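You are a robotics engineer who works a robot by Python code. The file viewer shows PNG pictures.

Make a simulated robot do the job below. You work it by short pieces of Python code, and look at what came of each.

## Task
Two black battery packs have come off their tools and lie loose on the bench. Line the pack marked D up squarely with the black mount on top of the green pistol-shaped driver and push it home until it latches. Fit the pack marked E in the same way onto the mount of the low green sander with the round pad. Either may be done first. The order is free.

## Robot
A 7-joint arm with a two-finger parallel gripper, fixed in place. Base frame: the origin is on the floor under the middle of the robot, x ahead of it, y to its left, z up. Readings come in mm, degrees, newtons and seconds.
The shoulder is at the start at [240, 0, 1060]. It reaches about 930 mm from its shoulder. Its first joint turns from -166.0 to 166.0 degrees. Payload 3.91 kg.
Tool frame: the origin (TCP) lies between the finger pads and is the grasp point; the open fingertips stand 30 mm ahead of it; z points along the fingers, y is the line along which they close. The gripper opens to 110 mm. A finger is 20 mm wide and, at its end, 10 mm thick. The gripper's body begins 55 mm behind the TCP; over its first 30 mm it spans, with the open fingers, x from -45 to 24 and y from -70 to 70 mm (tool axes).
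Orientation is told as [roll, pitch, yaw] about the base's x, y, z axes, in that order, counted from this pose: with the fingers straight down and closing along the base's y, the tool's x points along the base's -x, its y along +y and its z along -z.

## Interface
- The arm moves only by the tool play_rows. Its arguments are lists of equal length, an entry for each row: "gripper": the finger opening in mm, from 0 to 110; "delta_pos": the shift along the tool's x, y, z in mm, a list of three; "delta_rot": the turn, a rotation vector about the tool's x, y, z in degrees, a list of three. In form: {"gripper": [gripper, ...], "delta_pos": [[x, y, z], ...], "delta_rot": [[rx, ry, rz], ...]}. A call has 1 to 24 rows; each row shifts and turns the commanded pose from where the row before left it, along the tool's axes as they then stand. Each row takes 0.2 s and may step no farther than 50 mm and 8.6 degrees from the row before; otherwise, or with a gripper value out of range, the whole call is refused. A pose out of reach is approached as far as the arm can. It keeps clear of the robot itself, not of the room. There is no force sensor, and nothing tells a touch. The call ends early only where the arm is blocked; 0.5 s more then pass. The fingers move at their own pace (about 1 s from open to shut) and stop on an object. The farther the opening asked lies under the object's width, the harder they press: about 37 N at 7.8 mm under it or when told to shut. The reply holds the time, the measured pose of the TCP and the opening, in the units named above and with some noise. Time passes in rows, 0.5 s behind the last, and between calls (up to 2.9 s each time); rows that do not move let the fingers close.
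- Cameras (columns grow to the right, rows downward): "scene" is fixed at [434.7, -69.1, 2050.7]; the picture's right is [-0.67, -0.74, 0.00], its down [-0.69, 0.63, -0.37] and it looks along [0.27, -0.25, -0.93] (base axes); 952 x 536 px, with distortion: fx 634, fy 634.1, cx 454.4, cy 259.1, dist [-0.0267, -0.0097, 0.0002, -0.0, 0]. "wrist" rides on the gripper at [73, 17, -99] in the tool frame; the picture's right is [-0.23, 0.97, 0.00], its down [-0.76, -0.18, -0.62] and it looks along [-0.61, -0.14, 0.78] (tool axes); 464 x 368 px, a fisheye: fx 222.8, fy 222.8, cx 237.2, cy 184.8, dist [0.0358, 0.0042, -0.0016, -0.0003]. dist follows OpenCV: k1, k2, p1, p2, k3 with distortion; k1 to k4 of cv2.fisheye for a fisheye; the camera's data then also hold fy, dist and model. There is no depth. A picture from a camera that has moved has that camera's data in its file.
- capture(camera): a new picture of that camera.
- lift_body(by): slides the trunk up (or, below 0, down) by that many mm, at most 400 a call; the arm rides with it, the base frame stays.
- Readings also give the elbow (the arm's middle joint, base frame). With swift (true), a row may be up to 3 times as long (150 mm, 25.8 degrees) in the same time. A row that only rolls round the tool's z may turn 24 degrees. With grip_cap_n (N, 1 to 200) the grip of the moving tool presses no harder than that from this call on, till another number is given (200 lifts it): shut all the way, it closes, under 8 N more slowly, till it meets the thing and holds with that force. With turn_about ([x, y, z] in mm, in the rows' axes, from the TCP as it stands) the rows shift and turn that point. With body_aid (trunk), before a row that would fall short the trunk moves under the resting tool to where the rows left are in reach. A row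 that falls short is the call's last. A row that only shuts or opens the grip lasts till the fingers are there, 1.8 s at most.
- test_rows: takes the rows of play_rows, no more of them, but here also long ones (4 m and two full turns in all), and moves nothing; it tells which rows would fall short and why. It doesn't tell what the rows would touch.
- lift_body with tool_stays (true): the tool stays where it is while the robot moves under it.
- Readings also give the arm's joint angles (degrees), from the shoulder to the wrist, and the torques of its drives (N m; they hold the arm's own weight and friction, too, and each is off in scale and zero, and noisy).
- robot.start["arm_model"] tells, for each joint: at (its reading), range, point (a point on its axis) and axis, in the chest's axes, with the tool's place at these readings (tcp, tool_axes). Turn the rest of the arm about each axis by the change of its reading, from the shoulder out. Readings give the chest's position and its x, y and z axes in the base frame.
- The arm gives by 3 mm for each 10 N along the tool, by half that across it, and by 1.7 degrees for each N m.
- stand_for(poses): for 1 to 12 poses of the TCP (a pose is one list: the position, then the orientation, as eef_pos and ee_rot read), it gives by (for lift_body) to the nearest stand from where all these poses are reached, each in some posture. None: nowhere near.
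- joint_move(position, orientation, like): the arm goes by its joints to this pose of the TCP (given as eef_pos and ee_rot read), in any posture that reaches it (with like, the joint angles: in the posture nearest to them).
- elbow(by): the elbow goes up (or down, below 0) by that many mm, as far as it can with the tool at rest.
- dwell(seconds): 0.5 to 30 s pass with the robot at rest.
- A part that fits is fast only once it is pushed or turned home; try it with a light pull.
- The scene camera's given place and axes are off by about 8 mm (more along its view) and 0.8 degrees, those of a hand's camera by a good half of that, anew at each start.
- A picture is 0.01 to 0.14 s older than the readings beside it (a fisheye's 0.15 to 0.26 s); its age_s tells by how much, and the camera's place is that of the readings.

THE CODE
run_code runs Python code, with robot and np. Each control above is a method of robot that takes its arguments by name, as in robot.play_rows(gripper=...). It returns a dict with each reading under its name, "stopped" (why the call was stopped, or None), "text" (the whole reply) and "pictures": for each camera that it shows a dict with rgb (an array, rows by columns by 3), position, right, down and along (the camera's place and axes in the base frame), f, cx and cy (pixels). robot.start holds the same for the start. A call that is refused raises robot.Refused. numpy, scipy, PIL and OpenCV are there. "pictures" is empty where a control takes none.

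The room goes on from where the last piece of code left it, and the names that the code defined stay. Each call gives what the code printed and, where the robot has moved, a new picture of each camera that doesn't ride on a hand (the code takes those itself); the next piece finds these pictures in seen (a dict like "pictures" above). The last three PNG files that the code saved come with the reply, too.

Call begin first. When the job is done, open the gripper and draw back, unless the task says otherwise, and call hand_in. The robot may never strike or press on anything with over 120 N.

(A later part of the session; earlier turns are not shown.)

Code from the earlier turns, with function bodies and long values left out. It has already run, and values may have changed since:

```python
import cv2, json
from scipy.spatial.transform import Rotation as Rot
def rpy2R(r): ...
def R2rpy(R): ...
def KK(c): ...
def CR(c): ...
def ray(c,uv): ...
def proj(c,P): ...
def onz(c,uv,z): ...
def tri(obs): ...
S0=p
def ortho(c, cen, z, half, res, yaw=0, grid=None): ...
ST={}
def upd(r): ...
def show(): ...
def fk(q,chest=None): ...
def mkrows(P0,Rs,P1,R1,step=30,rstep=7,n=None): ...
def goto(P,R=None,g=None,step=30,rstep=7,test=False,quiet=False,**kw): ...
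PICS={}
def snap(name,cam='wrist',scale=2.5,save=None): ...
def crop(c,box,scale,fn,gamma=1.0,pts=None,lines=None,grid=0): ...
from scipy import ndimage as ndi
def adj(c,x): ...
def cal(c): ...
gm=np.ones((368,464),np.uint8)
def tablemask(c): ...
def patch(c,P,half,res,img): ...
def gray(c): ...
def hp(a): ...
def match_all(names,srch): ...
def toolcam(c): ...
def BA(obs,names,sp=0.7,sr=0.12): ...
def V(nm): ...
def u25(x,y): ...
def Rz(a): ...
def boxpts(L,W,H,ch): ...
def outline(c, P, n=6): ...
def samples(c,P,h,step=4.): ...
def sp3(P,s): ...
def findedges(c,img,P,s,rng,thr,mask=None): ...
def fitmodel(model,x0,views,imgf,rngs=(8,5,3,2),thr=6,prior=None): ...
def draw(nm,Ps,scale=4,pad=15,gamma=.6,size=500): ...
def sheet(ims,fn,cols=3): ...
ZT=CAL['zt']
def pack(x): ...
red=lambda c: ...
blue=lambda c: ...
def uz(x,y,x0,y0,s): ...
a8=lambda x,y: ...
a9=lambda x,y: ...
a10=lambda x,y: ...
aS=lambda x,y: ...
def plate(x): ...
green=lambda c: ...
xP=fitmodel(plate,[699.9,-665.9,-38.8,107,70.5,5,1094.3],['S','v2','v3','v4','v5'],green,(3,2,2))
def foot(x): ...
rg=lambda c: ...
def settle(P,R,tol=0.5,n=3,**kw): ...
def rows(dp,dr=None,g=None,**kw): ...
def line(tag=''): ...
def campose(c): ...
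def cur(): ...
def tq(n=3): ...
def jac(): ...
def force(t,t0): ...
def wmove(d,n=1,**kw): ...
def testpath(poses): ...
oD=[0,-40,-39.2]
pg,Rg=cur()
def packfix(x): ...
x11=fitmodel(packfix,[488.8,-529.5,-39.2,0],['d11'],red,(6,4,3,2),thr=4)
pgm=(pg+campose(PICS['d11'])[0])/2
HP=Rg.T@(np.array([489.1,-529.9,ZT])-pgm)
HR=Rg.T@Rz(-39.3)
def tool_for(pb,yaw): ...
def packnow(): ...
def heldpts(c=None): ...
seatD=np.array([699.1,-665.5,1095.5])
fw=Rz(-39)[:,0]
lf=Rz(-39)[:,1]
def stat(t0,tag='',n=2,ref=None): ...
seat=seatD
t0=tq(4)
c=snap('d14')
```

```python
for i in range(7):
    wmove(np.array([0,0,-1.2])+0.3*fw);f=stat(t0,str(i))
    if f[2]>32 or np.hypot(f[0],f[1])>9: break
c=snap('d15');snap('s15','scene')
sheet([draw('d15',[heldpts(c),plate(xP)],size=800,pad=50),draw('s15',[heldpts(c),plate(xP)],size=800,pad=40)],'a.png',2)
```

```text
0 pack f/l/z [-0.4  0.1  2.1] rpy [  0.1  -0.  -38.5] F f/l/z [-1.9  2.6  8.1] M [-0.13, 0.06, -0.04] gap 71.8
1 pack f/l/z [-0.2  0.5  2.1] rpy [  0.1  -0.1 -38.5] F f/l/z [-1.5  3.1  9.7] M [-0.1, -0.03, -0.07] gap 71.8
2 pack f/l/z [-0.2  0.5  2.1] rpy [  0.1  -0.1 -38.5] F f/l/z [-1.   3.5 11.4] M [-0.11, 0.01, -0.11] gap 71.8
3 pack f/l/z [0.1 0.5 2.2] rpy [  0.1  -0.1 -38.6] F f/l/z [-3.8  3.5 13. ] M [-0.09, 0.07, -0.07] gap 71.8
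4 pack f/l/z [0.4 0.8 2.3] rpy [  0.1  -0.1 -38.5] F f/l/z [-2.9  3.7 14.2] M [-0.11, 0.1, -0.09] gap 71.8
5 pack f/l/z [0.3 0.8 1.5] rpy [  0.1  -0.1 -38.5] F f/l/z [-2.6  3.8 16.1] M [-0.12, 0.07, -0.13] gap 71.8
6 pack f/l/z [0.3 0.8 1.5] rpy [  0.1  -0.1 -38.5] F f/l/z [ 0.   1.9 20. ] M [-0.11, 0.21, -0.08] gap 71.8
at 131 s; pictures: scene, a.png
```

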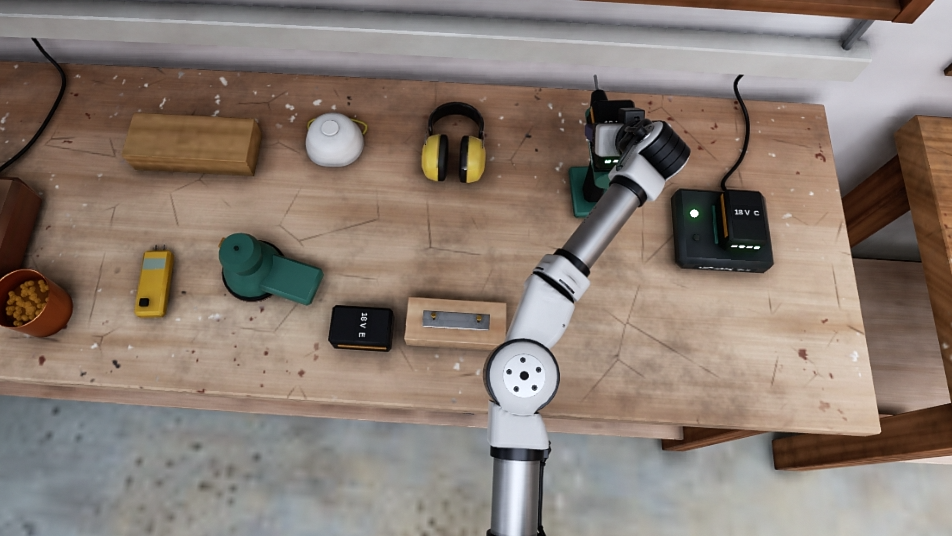

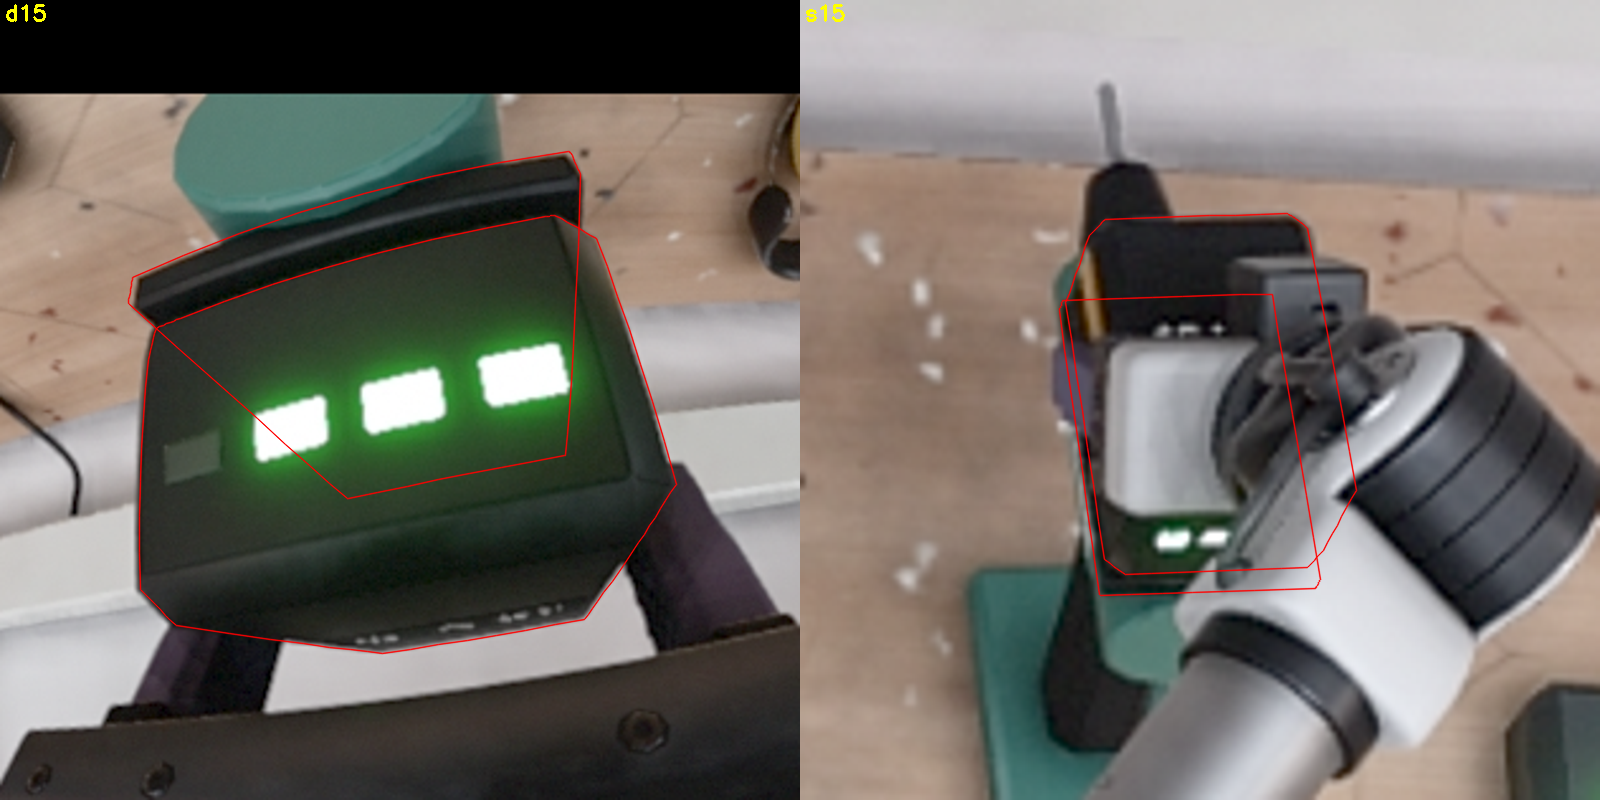

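```python
def shift(a,b,box,s=8):
    x0,y0,x1,y1=box;A=gray(a)[y0:y1,x0:x1];Bm=cv2.copyMakeBorder(gray(b),s,s,s,s,cv2.BORDER_REPLICATE)[y0:y1+2*s,x0:x1+2*s]
    r=cv2.matchTemplate(Bm,A,cv2.TM_CCOEFF_NORMED);_,mx,_,(x,y)=cv2.minMaxLoc(r)
    if min(x,y)<1 or max(x,y)>=2*s: return (x-s,y-s,'edge')
    dx=.5*(r[y,x-1]-r[y,x+1])/(r[y,x-1]-2*mx+r[y,x+1]);dy=.5*(r[y-1,x]-r[y+1,x])/(r[y-1,x]-2*mx+r[y+1,x])
    return (round(float(x+dx-s),2),round(float(y+dy-s),2))
def track(ref='d14'):
    c=snap('tmp');s=snap('tmps','scene')
    print('    driver-in-wrist',shift(PICS[ref],c,(125,12,175,55)),'LED',shift(PICS[ref],c,(155,95,290,150)),'bench',shift(PICS[ref],c,(300,10,370,70)),'scene bit',shift(S0,s,(586,72,610,100)),'foot',shift(S0,s,(563,160,582,220)))
track()
for i in range(7):
    wmove(np.array([0,0,-1.5])+0.3*fw+0.15*lf);f=stat(t0,str(i));track()
    if f[2]>36 or np.hypot(f[0],f[1])>9: break
c=snap('d16',save='a.png')
```

```text
driver-in-wrist (-0.07, 0.16) LED (-0.03, 0.07) bench (0.07, -0.05) scene bit (0.04, -0.01) foot (0.01, 0.03)
0 pack f/l/z [0.3 0.8 1.5] rpy [  0.1  -0.1 -38.5] F f/l/z [ 0.2  1.7 21.5] M [-0.07, 0.13, -0.06] gap 71.8
    driver-in-wrist (-0.07, 0.16) LED (0.01, 0.14) bench (0.09, -0.06) scene bit (0.05, -0.01) foot (0.0, 0.03)
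1 pack f/l/z [0.5 0.5 1.6] rpy [  0.   -0.1 -38.5] F f/l/z [-2.2  2.2 24.4] M [-0.09, 0.14, -0.05] gap 71.8
    driver-in-wrist (-0.1, 0.17) LED (-0.02, 0.12) bench (0.13, -0.07) scene bit (0.05, -0.01) foot (0.02, -0.01)
2 pack f/l/z [0.7 0.6 1.7] rpy [  0.1  -0.1 -38.5] F f/l/z [-1.6  2.2 26.2] M [-0.1, 0.17, -0.05] gap 71.8
    driver-in-wrist (-0.1, 0.17) LED (0.0, 0.2) bench (0.19, -0.12) scene bit (0.06, -0.01) foot (0.01, 0.01)
3 pack f/l/z [0.9 0.5 1. ] rpy [  0.   -0.1 -38.5] F f/l/z [-3.8  2.7 28.8] M [-0.1, 0.16, -0.07] gap 71.8
    driver-in-wrist (-0.12, 0.18) LED (-0.01, 0.26) bench (0.19, -0.2) scene bit (0.07, -0.01) foot (-0.0, -0.04)
4 pack f/l/z [0.9 0.5 1. ] rpy [  0.   -0.1 -38.5] F f/l/z [-3.3  3.1 30.5] M [-0.16, 0.15, -0.1] gap 71.8
    driver-in-wrist (-0.2, 0.22) LED (0.0, 0.36) bench (0.23, -0.25) scene bit (0.09, -0.03) foot (0.01, -0.01)
5 pack f/l/z [1.1 0.7 1.1] rpy [ -0.   -0.2 -38.5] F f/l/z [-1.6  1.2 33.9] M [-0.06, 0.2, -0.04] gap 71.8
    driver-in-wrist (-0.3, 0.27) LED (-0.2, 0.77) bench (0.57, -0.73) scene bit (0.07, -0.02) foot (0.02, 0.03)
6 pack f/l/z [1.2 0.1 0.4] rpy [ -0.1  -0.2 -38.5] F f/l/z [-4.2  1.8 34.9] M [-0.09, 0.24, -0.05] gap 71.8
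    driver-in-wrist (-0.32, 0.32) LED (-0.19, 0.75) bench (0.66, -0.74) scene bit (0.09, -0.03) foot (0.02, 0.04)
at 141 s; pictures: scene, a.png
```

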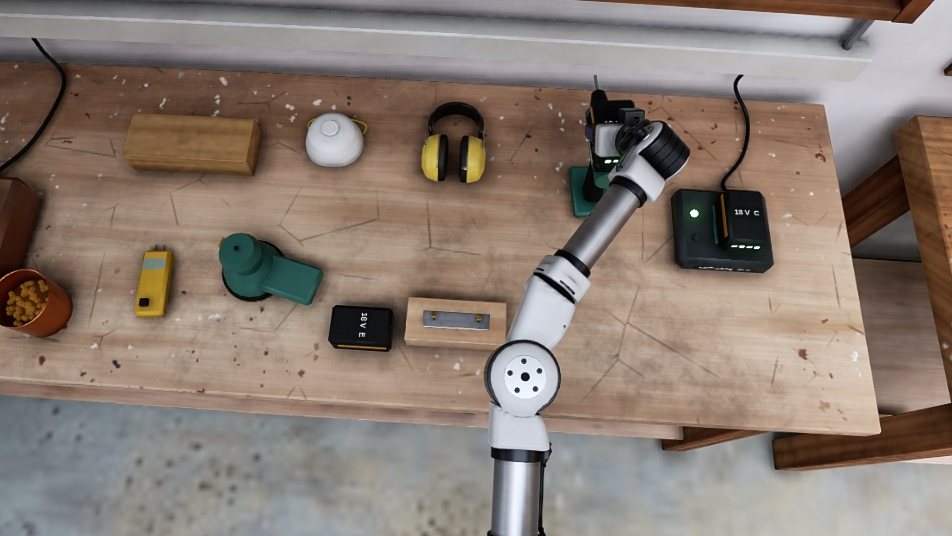

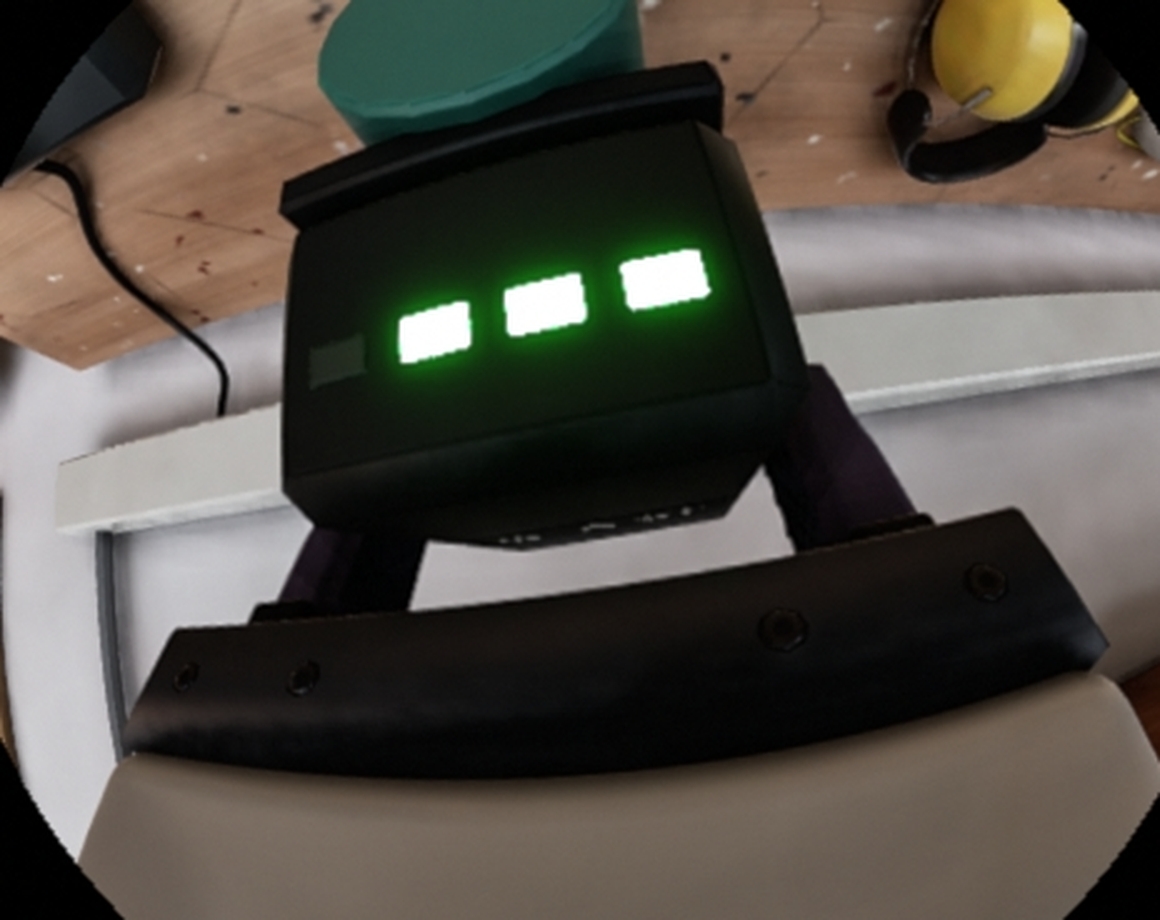

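```python
wmove(np.array([0,0,12])-2.8*fw-1.0*lf,4);f=stat(t0,'unload');track()
wmove(np.array([0,0,4])-1.0*fw,2);f=stat(t0,'unload');track()
for i in range(8):
    wmove(np.array([0,0,1.5]));f=stat(t0,str(i));track()
    if f[2]<-6 or packnow()[0][2]>seat[2]+5: break
c=snap('d17',save='a.png')
```

```text
unload pack f/l/z [0.4 0.6 2. ] rpy [  0.   -0.3 -38.5] F f/l/z [-1.9  2.5 17.4] M [-0.11, 0.1, -0.08] gap 71.8
    driver-in-wrist (-0.31, 0.28) LED (-0.18, 0.88) bench (0.66, -0.77) scene bit (0.11, -0.03) foot (0.0, -0.03)
unload pack f/l/z [-0.1  0.   2.6] rpy [ -0.1  -0.3 -38.6] F f/l/z [-0.6  2.  11.1] M [-0.13, 0.05, -0.08] gap 71.8
    driver-in-wrist (-0.31, 0.26) LED (-0.19, 0.85) bench (0.67, -0.76) scene bit (0.1, -0.02) foot (0.03, -0.08)
0 pack f/l/z [-0.  -0.   2.4] rpy [  0.1  -0.3 -38.6] F f/l/z [-1.9  2.3  7.8] M [-0.05, 0.06, -0.07] gap 71.8
    driver-in-wrist (-0.25, 0.27) LED (-0.17, 0.86) bench (0.53, -0.96) scene bit (0.27, -0.12) foot (0.04, -0.09)
1 pack f/l/z [-0.  -0.   2.4] rpy [  0.1  -0.3 -38.6] F f/l/z [-2.1  2.1  6.2] M [-0.09, 0.07, -0.06] gap 71.8
    driver-in-wrist (-0.26, 0.28) LED (-0.18, 0.87) bench (0.49, -0.66) scene bit (0.26, -0.12) foot (0.06, -0.1)
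2 pack f/l/z [-0.3 -1.   2.4] rpy [  0.1  -0.3 -38.7] F f/l/z [-2.9  1.7  4.4] M [-0.06, 0.01, -0.05] gap 71.8
    driver-in-wrist (-0.24, 0.27) LED (-0.21, 0.82) bench (0.43, -0.66) scene bit (0.3, -0.16) foot (0.12, -0.09)
3 pack f/l/z [ 0.4 -0.5  3.2] rpy [  0.1  -0.1 -38.5] F f/l/z [-2.8  1.3  0.2] M [-0.11, -0.05, -0.02] gap 71.8
    driver-in-wrist (-0.26, 0.28) LED (-0.19, 0.83) bench (0.5, -0.54) scene bit (0.25, -0.29) foot (0.18, -0.14)
4 pack f/l/z [ 1.9 -0.4  4.2] rpy [  0.1  -0.  -38.5] F f/l/z [-1.6  0.2 -6.2] M [-0.11, 0.13, -0.06] gap 71.8
    driver-in-wrist (-0.31, 0.25) LED (-0.19, 0.88) bench (0.81, -0.99) scene bit (0.16, -0.83) foot (0.02, -0.57)
at 152 s; pictures: scene, a.png
```

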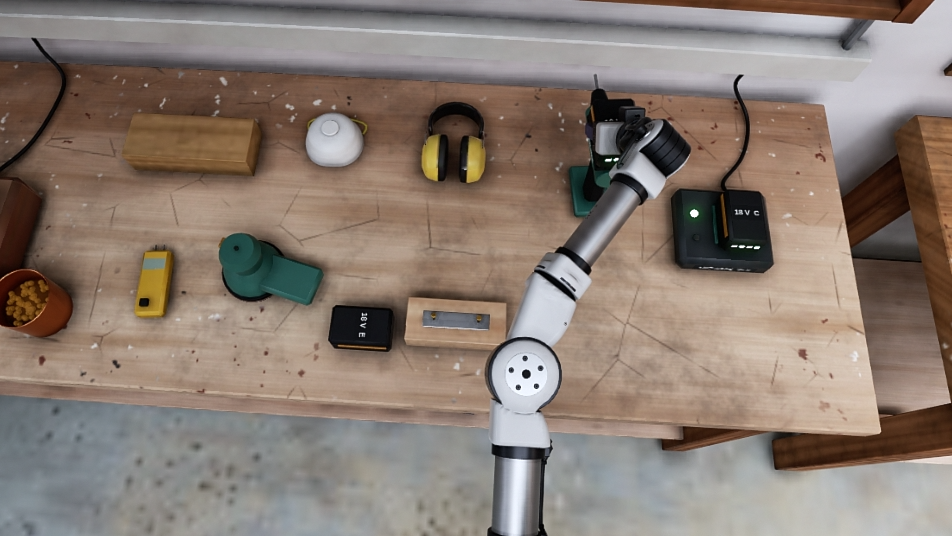

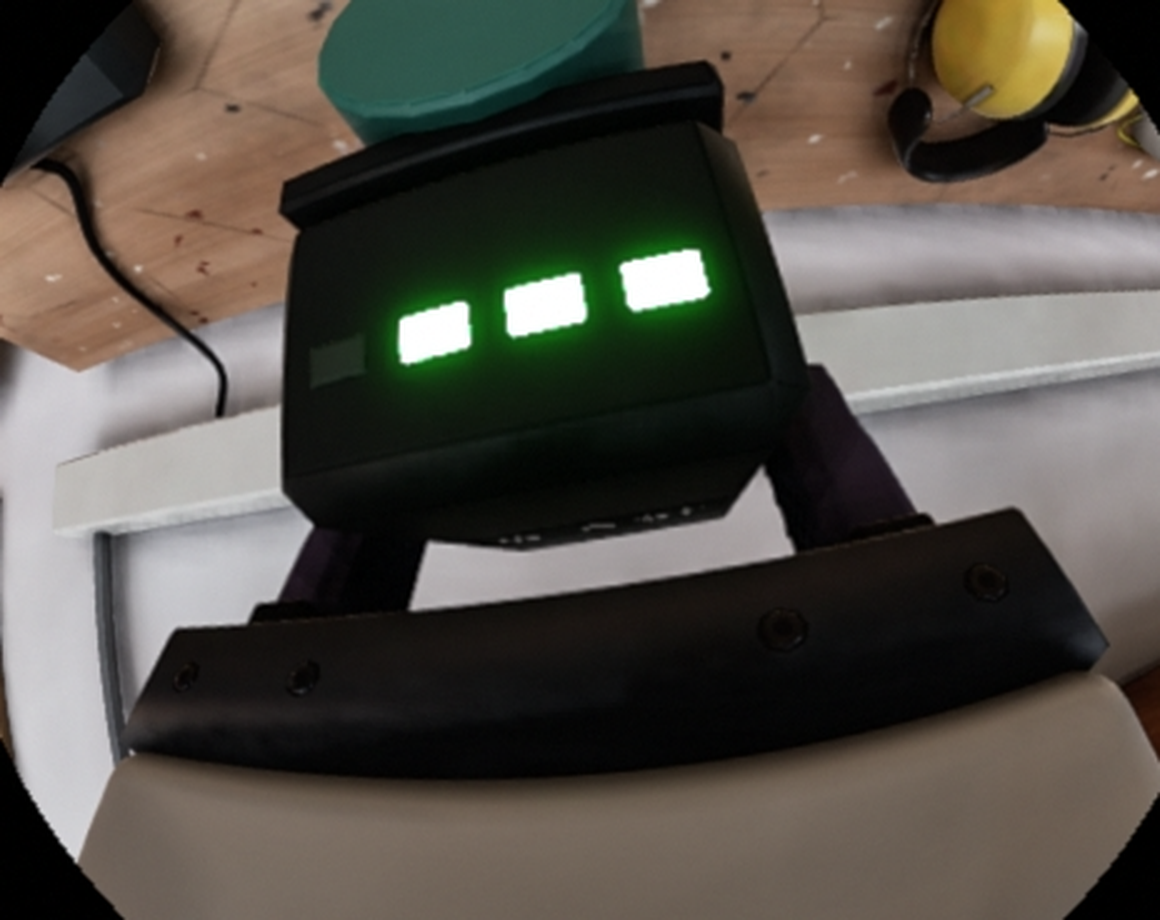

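```python
for i in range(2):
    wmove(np.array([0,0,1.5]));f=stat(t0,'up');track()
snap('d18')
for i in range(6):
    wmove(np.array([0,0,-1.5])-0.3*fw);f=stat(t0,'down');track()
    if f[2]>3: break
```

```text
up pack f/l/z [ 2.4 -0.4  3.7] rpy [  0.2  -0.1 -38.4] F f/l/z [-0.5 -0.  -9.4] M [-0.1, 0.03, -0.07] gap 71.8
    driver-in-wrist (-0.29, 0.25) LED (-0.18, 0.89) bench (0.66, -1.66) scene bit (0.07, -1.2) foot (-0.06, -0.86)
up pack f/l/z [ 2.3 -1.1  4.7] rpy [  0.3  -0.  -38.5] F f/l/z [ -0.1   0.1 -10.2] M [-0.03, 0.08, -0.06] gap 71.8
    driver-in-wrist (-0.29, 0.25) LED (-0.2, 0.86) bench (0.1, -2.03) scene bit (0.28, -1.73) foot (0.03, -0.97)
down pack f/l/z [ 2.3 -0.2  4.6] rpy [  0.2  -0.1 -38.5] F f/l/z [ -0.1   0.2 -10.1] M [-0.08, 0.05, -0.05] gap 71.8
    driver-in-wrist (-0.3, 0.22) LED (-0.2, 0.85) bench (0.28, -1.41) scene bit (0.19, -1.17) foot (-0.07, -0.74)
down pack f/l/z [ 2.  -0.2  3.8] rpy [  0.2  -0.2 -38.5] F f/l/z [-0.1  0.3 -7.3] M [-0.05, 0.08, -0.04] gap 71.8
    driver-in-wrist (-0.29, 0.26) LED (-0.2, 0.89) bench (0.23, -1.41) scene bit (0.16, -1.02) foot (-0.06, -0.73)
down pack f/l/z [1.6 0.1 2.9] rpy [  0.2  -0.3 -38.4] F f/l/z [ 2.1  0.7 -1.3] M [-0.07, 0.03, 0.02] gap 71.8
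    driver-in-wrist (-0.29, 0.22) LED (-0.21, 0.86) bench (0.37, -1.19) scene bit (0.0, -0.74) foot (-0.04, -0.71)
down pack f/l/z [1.1 0.3 3.2] rpy [ -0.   -0.3 -38.4] F f/l/z [2.8 1.  1.2] M [-0.15, 0.04, -0.01] gap 71.8
    driver-in-wrist (-0.29, 0.24) LED (-0.2, 0.89) bench (0.53, -1.08) scene bit (-0.08, -0.45) foot (-0.06, -0.6)
down pack f/l/z [0.5 0.2 2.8] rpy [ -0.   -0.4 -38.5] F f/l/z [3.4 0.7 4.7] M [-0.15, 0.01, 0.05] gap 71.8
    driver-in-wrist (-0.3, 0.23) LED (-0.2, 0.88) bench (0.45, -1.03) scene bit (0.05, -0.46) foot (-0.0, -0.64)
at 162 s; pictures: scene
```

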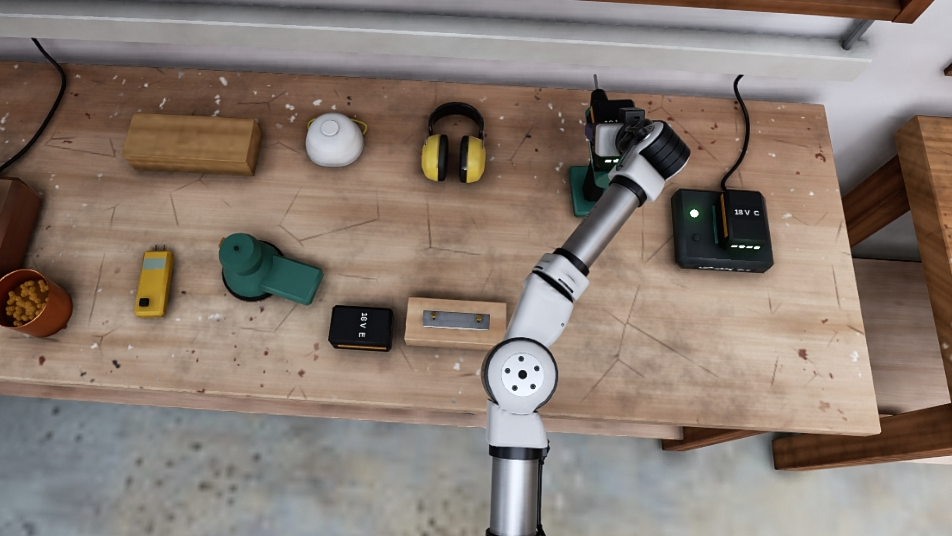

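```python
wmove(np.array([0,0,.3])+0.6*fw);f=stat(t0,'ease')
for g in (76,84,95,110): rows([[0,0,0]],g=g)
upd(robot.dwell(seconds=0.5));line('open')
p,R=cur()
goto(p+[0,0,60]-45*fw,R,step=10)
upd(robot.dwell(seconds=0.5));snap('d19',save='a.png');s=snap('s19','scene')
print(shift(S0,s,(586,72,610,100)),shift(S0,s,(563,160,582,220)))
```

```text
ease pack f/l/z [0.5 0.2 2.8] rpy [ -0.   -0.4 -38.5] F f/l/z [3.1 0.8 4.7] M [-0.16, -0.04, 0.04] gap 71.8
open 167.6 [698.9, -663.7, 1130.7] [0.7, -40.6, -39.4] [36.0, 101.5, 90.1, 44.7, 110.4, 68.7, 134.3] [ 696.9 -664.7 1130.4] [0.07, 22.91, -7.01, 0.37, 0.39, -0.72, 0.18] 109.8
at [ 663.  -637.3 1189.3] [0.8, -40.6, -39.4] err [-0.5 -1.4 -2.7] 0.07 q [30.2, 105.9, 85.6, 57.5, 110.3, 76.3, 129.0] elb [523.7, -202.4, 1262.2] gap 109.8
(0.68, -0.37) (0.06, -0.62)
at 170 s; pictures: scene, a.png
```

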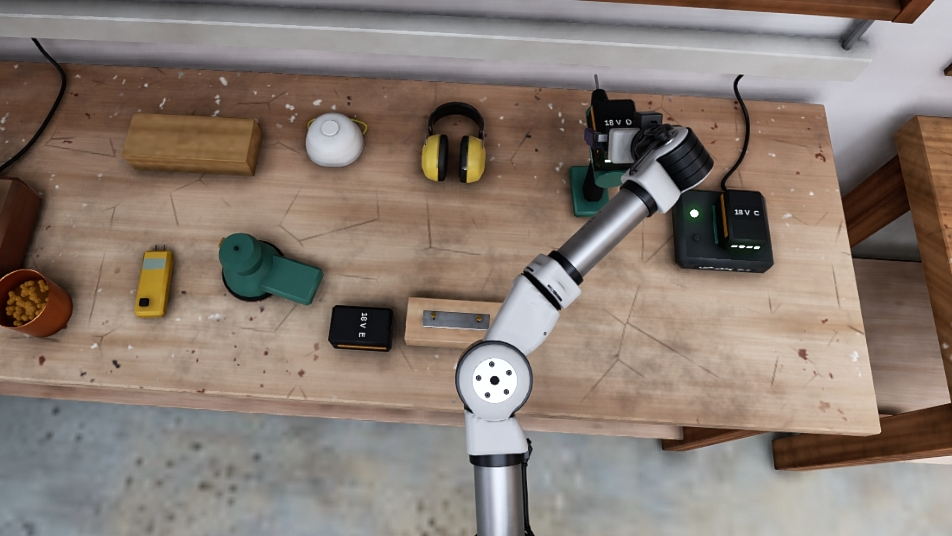

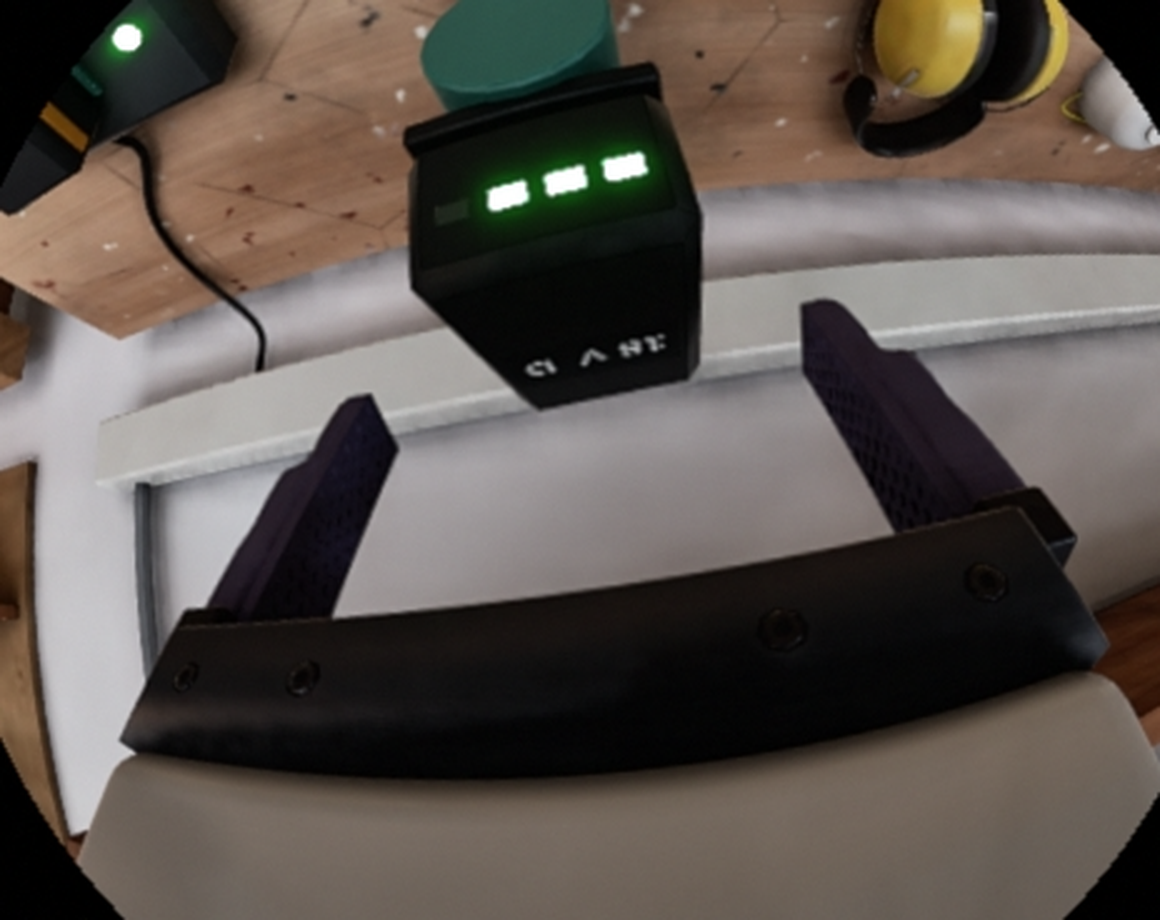

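```python
P1=seatD-150*fw+[0,0,80];P2=seatD-125*fw+[0,0,14]
print(testpath([(P1,[0,-60,-39]),(P2,[0,-60,-39])]))
goto(P1,[0,-60,-39],step=15,rstep=5);goto(P2,[0,-60,-39],step=12)
upd(robot.dwell(seconds=0.5));c=snap('d20',save='a.png');print(V('d20')['position'])
u=proj(V('d20'),seatD-55*fw).astype(int)
crop(c,(u[0]-70,u[1]-50,u[0]+70,u[1]+70),8,'b.png',0.5);
```

```text
every row is in reach
at [ 583.1 -569.9 1176.9] [-0.6, -59.8, -38.4] err [0.5 1.2 1.4] 0.3 q [13.8, 108.9, 88.2, 100.3, 130.5, 76.4, 95.9] elb [560.9, -114.4, 1279.8] gap 109.8
at [ 603.3 -586.2 1109.3] [-0.5, -59.8, -38.3] err [ 1.3  0.6 -0.2] 0.41 q [15.8, 103.7, 94.6, 97.4, 137.1, 72.1, 92.9] elb [567.0, -128.7, 1248.3] gap 109.8
[ 527.  -503.7 1097.9]
at 175 s; pictures: scene, a.png, b.png
```

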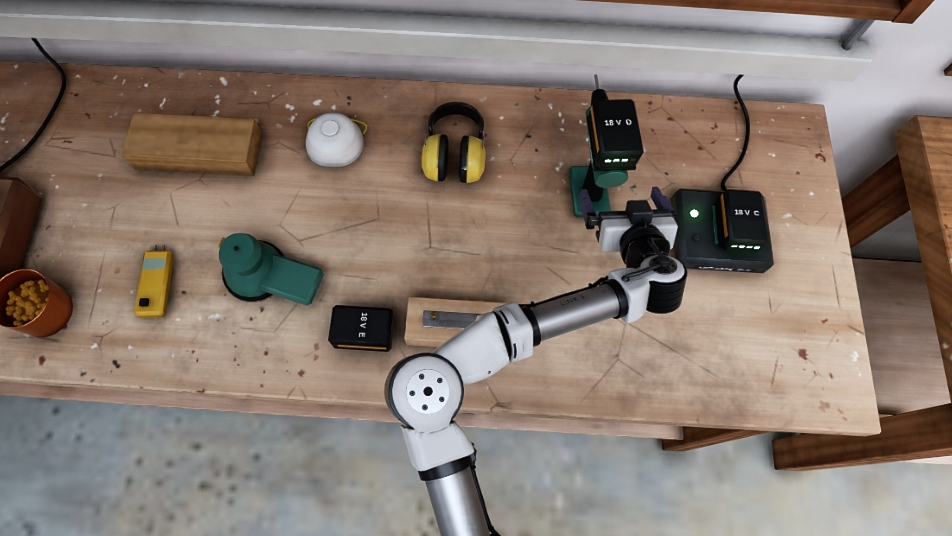

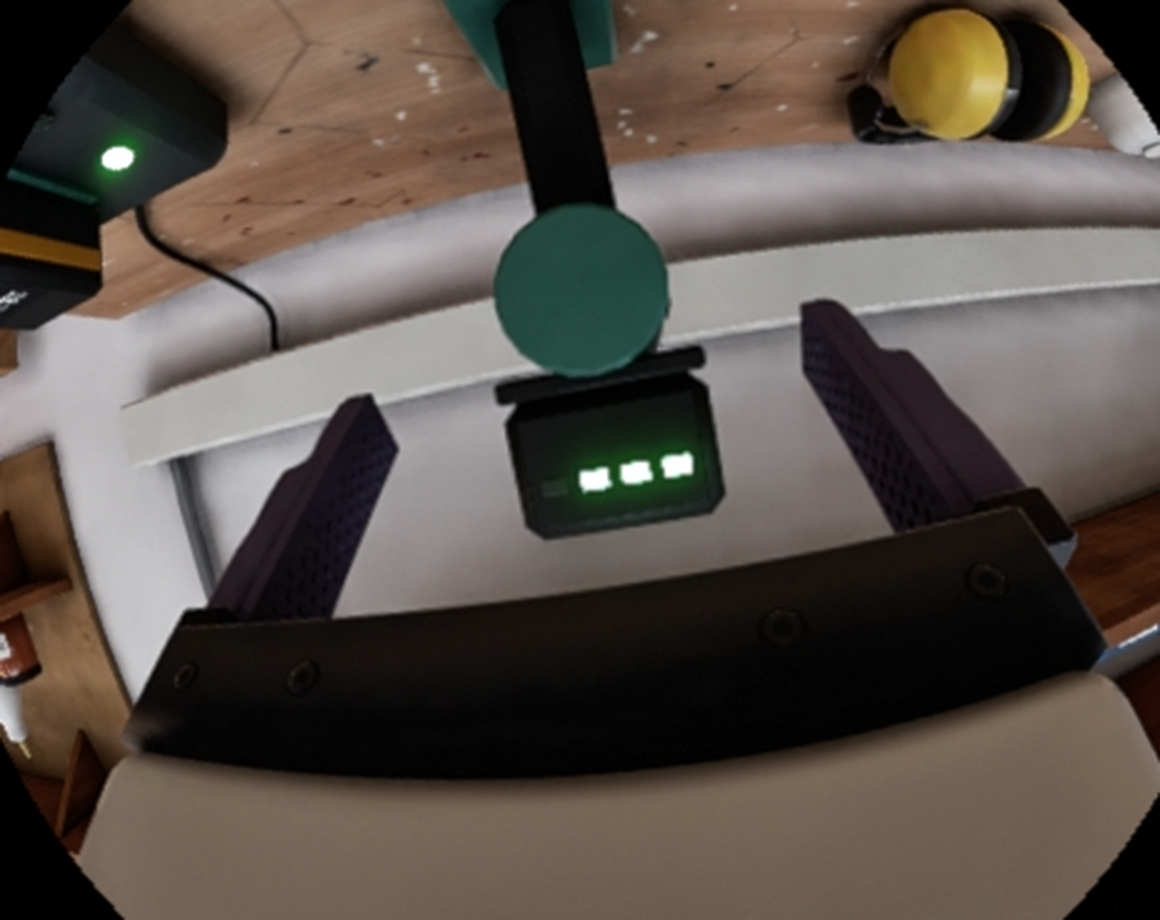

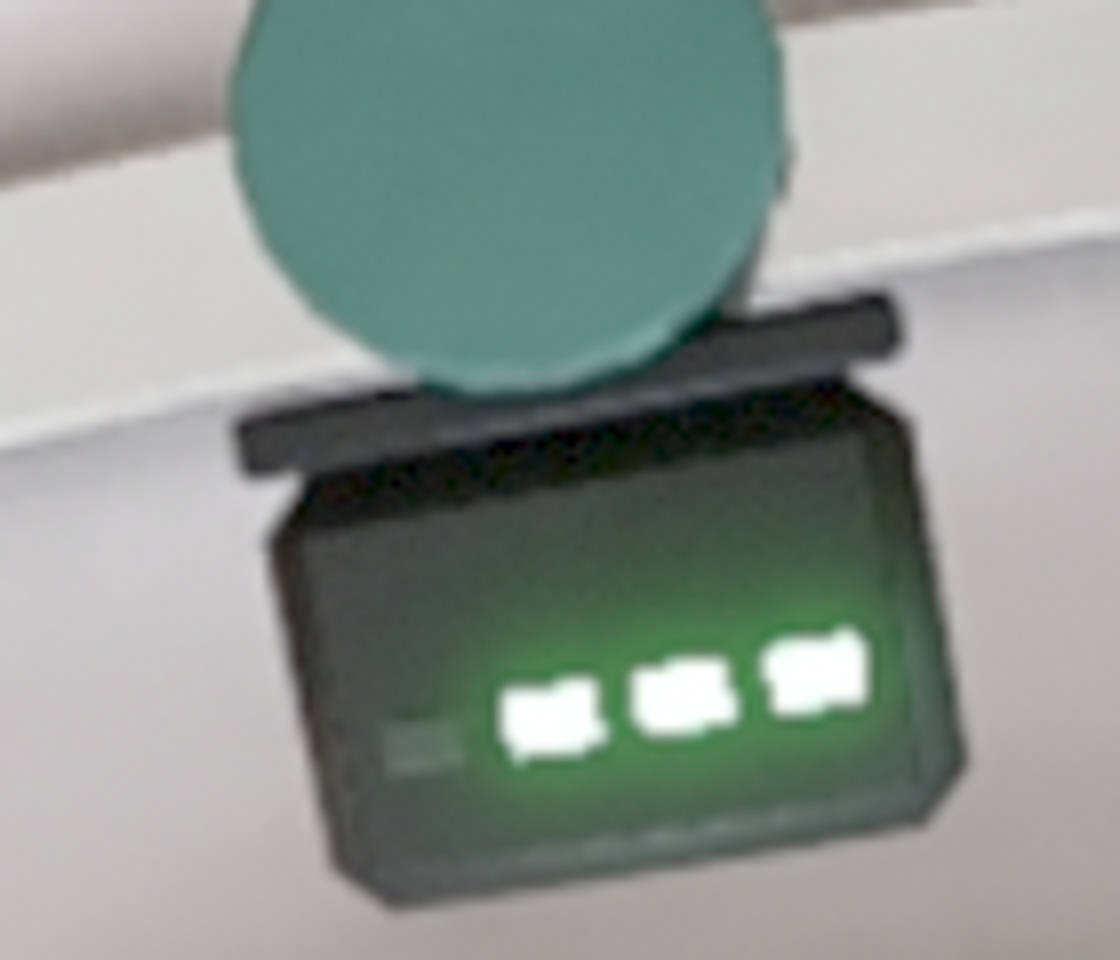

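```python
goto(seatD-190*fw+[0,0,70],[0,-45,-39],step=20,rstep=6)
print(testpath([([750,-250,1120],[0,-30,10]),([900,-230,1060],[0,-45,90]),([945,-180,985],[0,-55,110])]))
goto([750,-250,1120],[0,-30,10]);goto([900,-230,1060],[0,-45,80])
upd(robot.dwell(seconds=0.5));snap('e1',save='a.png')
ims=[]
for n in ['S','v8','v9','v10']:
    o=ortho(V(n),(950,-94.7),943.5,90,.25,yaw=30)
    o=(255*(o/255.)**.6).astype(np.uint8)
    cv2.line(o,(360,0),(360,720),(255,0,0),1)
    for k in range(-80,81,10): cv2.line(o,(352,360-4*k),(368,360-4*k),(255,255,0),1);cv2.putText(o,str(k),(372,364-4*k),0,.4,(255,255,0))
    ims.append(o)
sheet(ims,'b.png',2)
```

```text
at [ 551.1 -546.  1167.4] [0.4, -45.4, -39.2] err [-0.4 -0.1  1.9] 0.48 q [13.8, 109.7, 84.0, 99.8, 113.9, 81.8, 101.7] elb [560.0, -114.2, 1282.1] gap 109.8
would fall short: row 2, 3 (row 2: the arm is stretched; short by 21.0 mm and 10.0 degrees; no clear posture reaches the last pose from here; with body_aid the robot looks for a place from which the rows are in reach)
at [ 751.8 -251.9 1119.2] [0.3, -29.8, 9.9] err [ 1.8 -1.9 -0.8] 0.38 q [-19.4, 105.7, 82.6, 101.2, 103.0, 95.5, 89.1] elb [577.2, 81.6, 1257.5] gap 109.8
at [ 891.6 -229.6 1064.2] [0.5, -44.4, 76.6] err [-8.4  0.4  4.2] 3.13 q [26.8, 95.7, 113.1, 8.5, 109.0, 106.9, 76.1] elb [546.2, -189.5, 1180.7] gap 109.8
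at 182 s; pictures: scene, a.png, b.png
```

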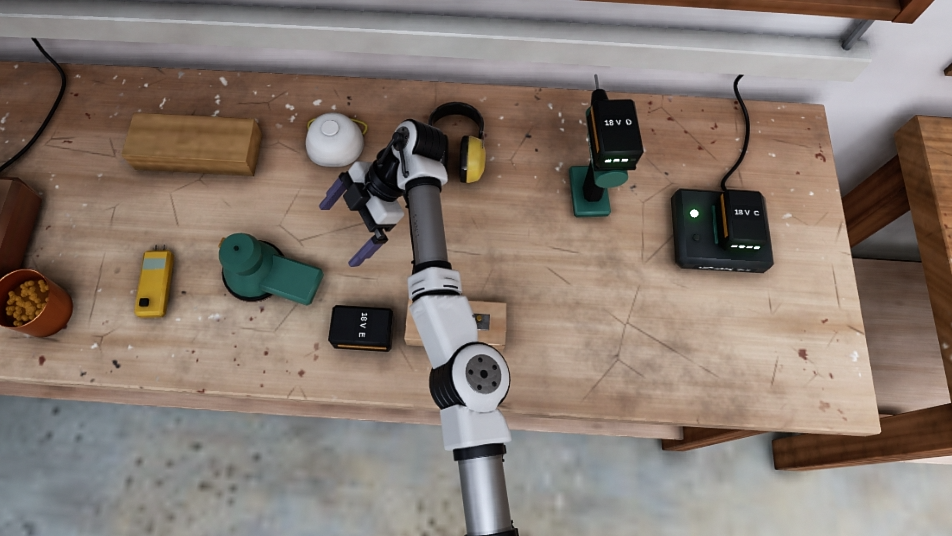

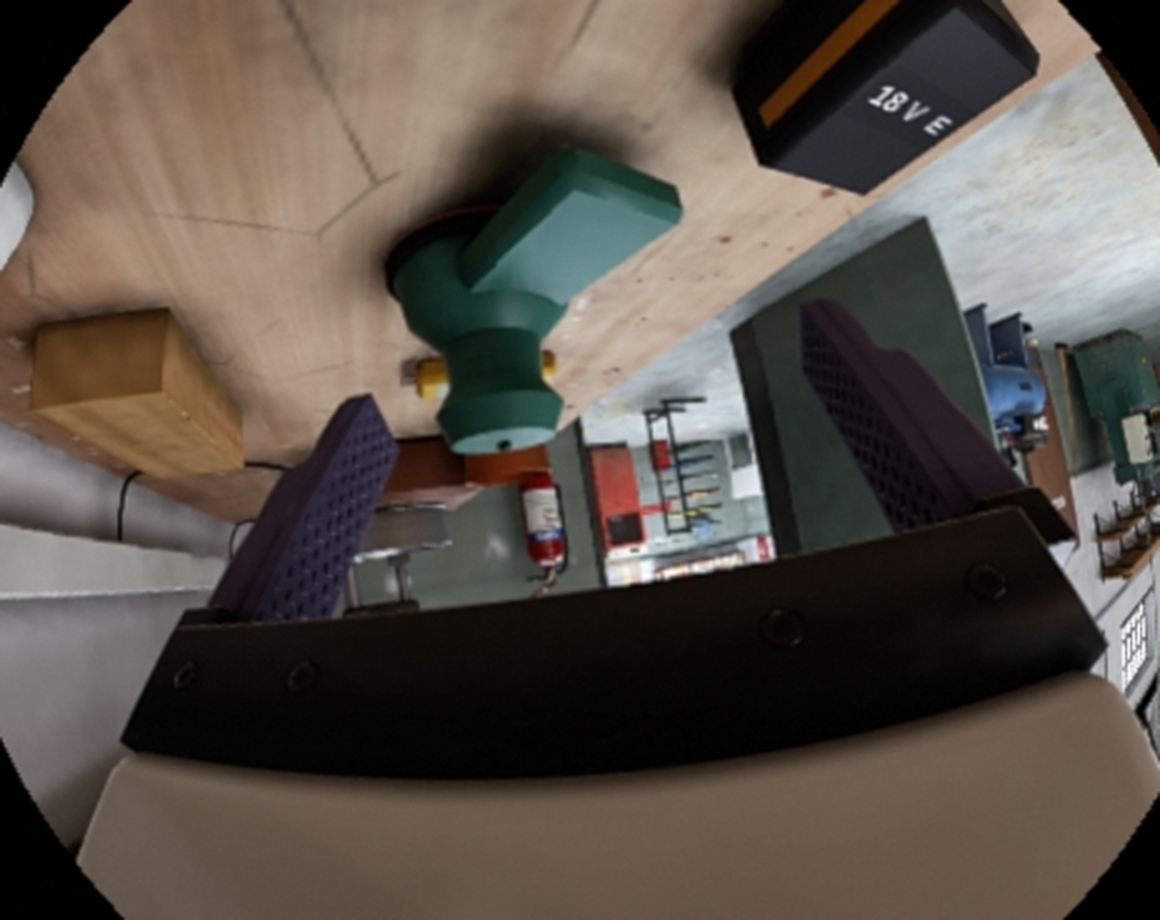

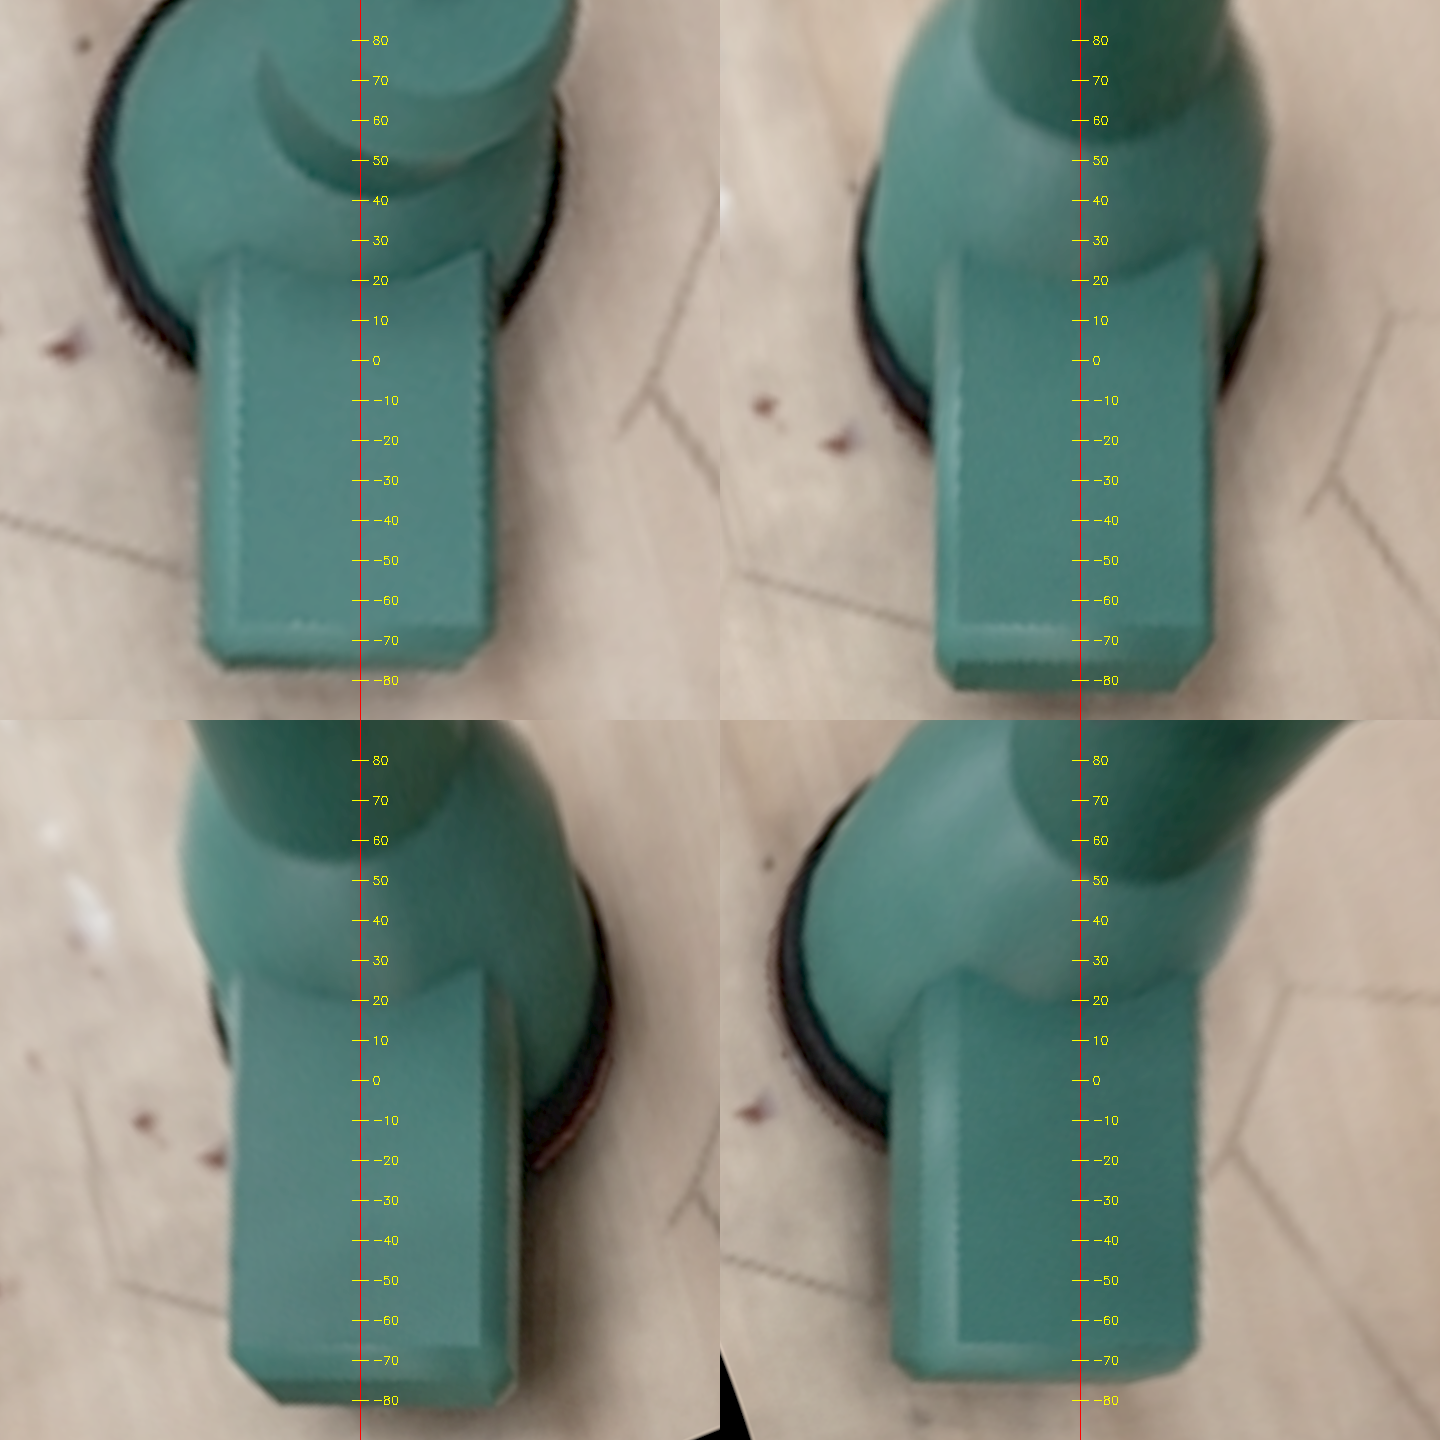

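```python
def gmask(c):
    a=c['rgb'].astype(float);return (a[...,1]-a[...,0])/(a[...,1]+a[...,0]+10)
def ring(cx,cy,r,z,n=48):
    a=np.linspace(0,2*np.pi,n,endpoint=False);return np.c_[cx+r*np.cos(a),cy+r*np.sin(a),np.full(n,z)]
def head(x): return np.r_[ring(x[0],x[1],x[2],x[3],16),ring(x[0],x[1],x[4],x[5],16)]
xH=fitmodel(head,[1003,-64,36,1003,29,1018],['S','v8','v10','v11','e1'],lambda c:-200*gmask(c),(5,3,2,2),thr=5)
def pad(x): return np.r_[ring(x[0],x[1],x[2],ZT,24),ring(x[0],x[1],x[2],ZT+10,24)]
xPad=fitmodel(pad,[1003,-64,62],['S','v7','v8','v9','v10','v11','e1'],blue,(6,4,3,2),thr=12)
sheet([draw(n,[head(xH),pad(xPad)]) for n in ['S','v8','v9','v10','v11','e1']],'a.png')
fS=Rz(30)[:,0];lS=Rz(30)[:,1];oS=np.array([950,-94.7,943.5])
print([( (np.r_[x[:2],0]-oS)@fS,(np.r_[x[:2],0]-oS)@lS) for x in (xH,xPad)])
ax=(xH[:2]+xPad[:2])/2
for z in range(945,1021,5):
    out=[]
    for n in ['v8','v9','v10','e1']:
        c=V(n);m=gmask(c);best=0
        for r in np.arange(15,60,.5):
            u=proj(c,ring(ax[0],ax[1],r,z,72));vis=ndi.map_coordinates(gm,[u[:,1],u[:,0]],order=0)>0
            g=ndi.map_coordinates(m,[u[:,1],u[:,0]],order=1)
            if (g[vis]<0.06).sum()>1: break
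            best=r
        out.append(float(best))
    print(z,out)
```

```text
[1004.8, -63.0, 36.8, 996.6, 29.4, 1016.4] med 0.27 [23, 33, 22, 17, 24]
[1005.8, -63.3, 61.9] med 0.33 [30, 10, 22, 15, 27, 21, 8]
[(np.float64(63.32941322837233), np.float64(0.009811824312814915)), (np.float64(64.01643759594546), np.float64(-0.686269664695345))]
945 [37.0, 38.0, 39.5, 40.0]
950 [33.0, 33.5, 34.5, 35.5]
955 [30.0, 29.5, 30.5, 29.5]
960 [28.0, 27.5, 28.0, 26.5]
965 [27.0, 26.5, 27.0, 25.5]
970 [26.0, 25.5, 26.0, 25.0]
975 [25.5, 26.0, 26.0, 24.5]
980 [26.0, 26.5, 26.0, 25.0]
985 [28.0, 28.0, 27.5, 27.0]
990 [30.5, 30.5, 30.5, 29.0]
995 [34.0, 34.5, 34.0, 31.5]
1000 [35.5, 36.5, 36.0, 34.5]
1005 [33.0, 34.5, 33.5, 33.5]
1010 [31.5, 32.5, 31.5, 31.5]
1015 [29.5, 30.0, 30.0, 27.5]
1020 [20.5, 22.0, 18.5, 0.0]
at 182 s; pictures: a.png
```

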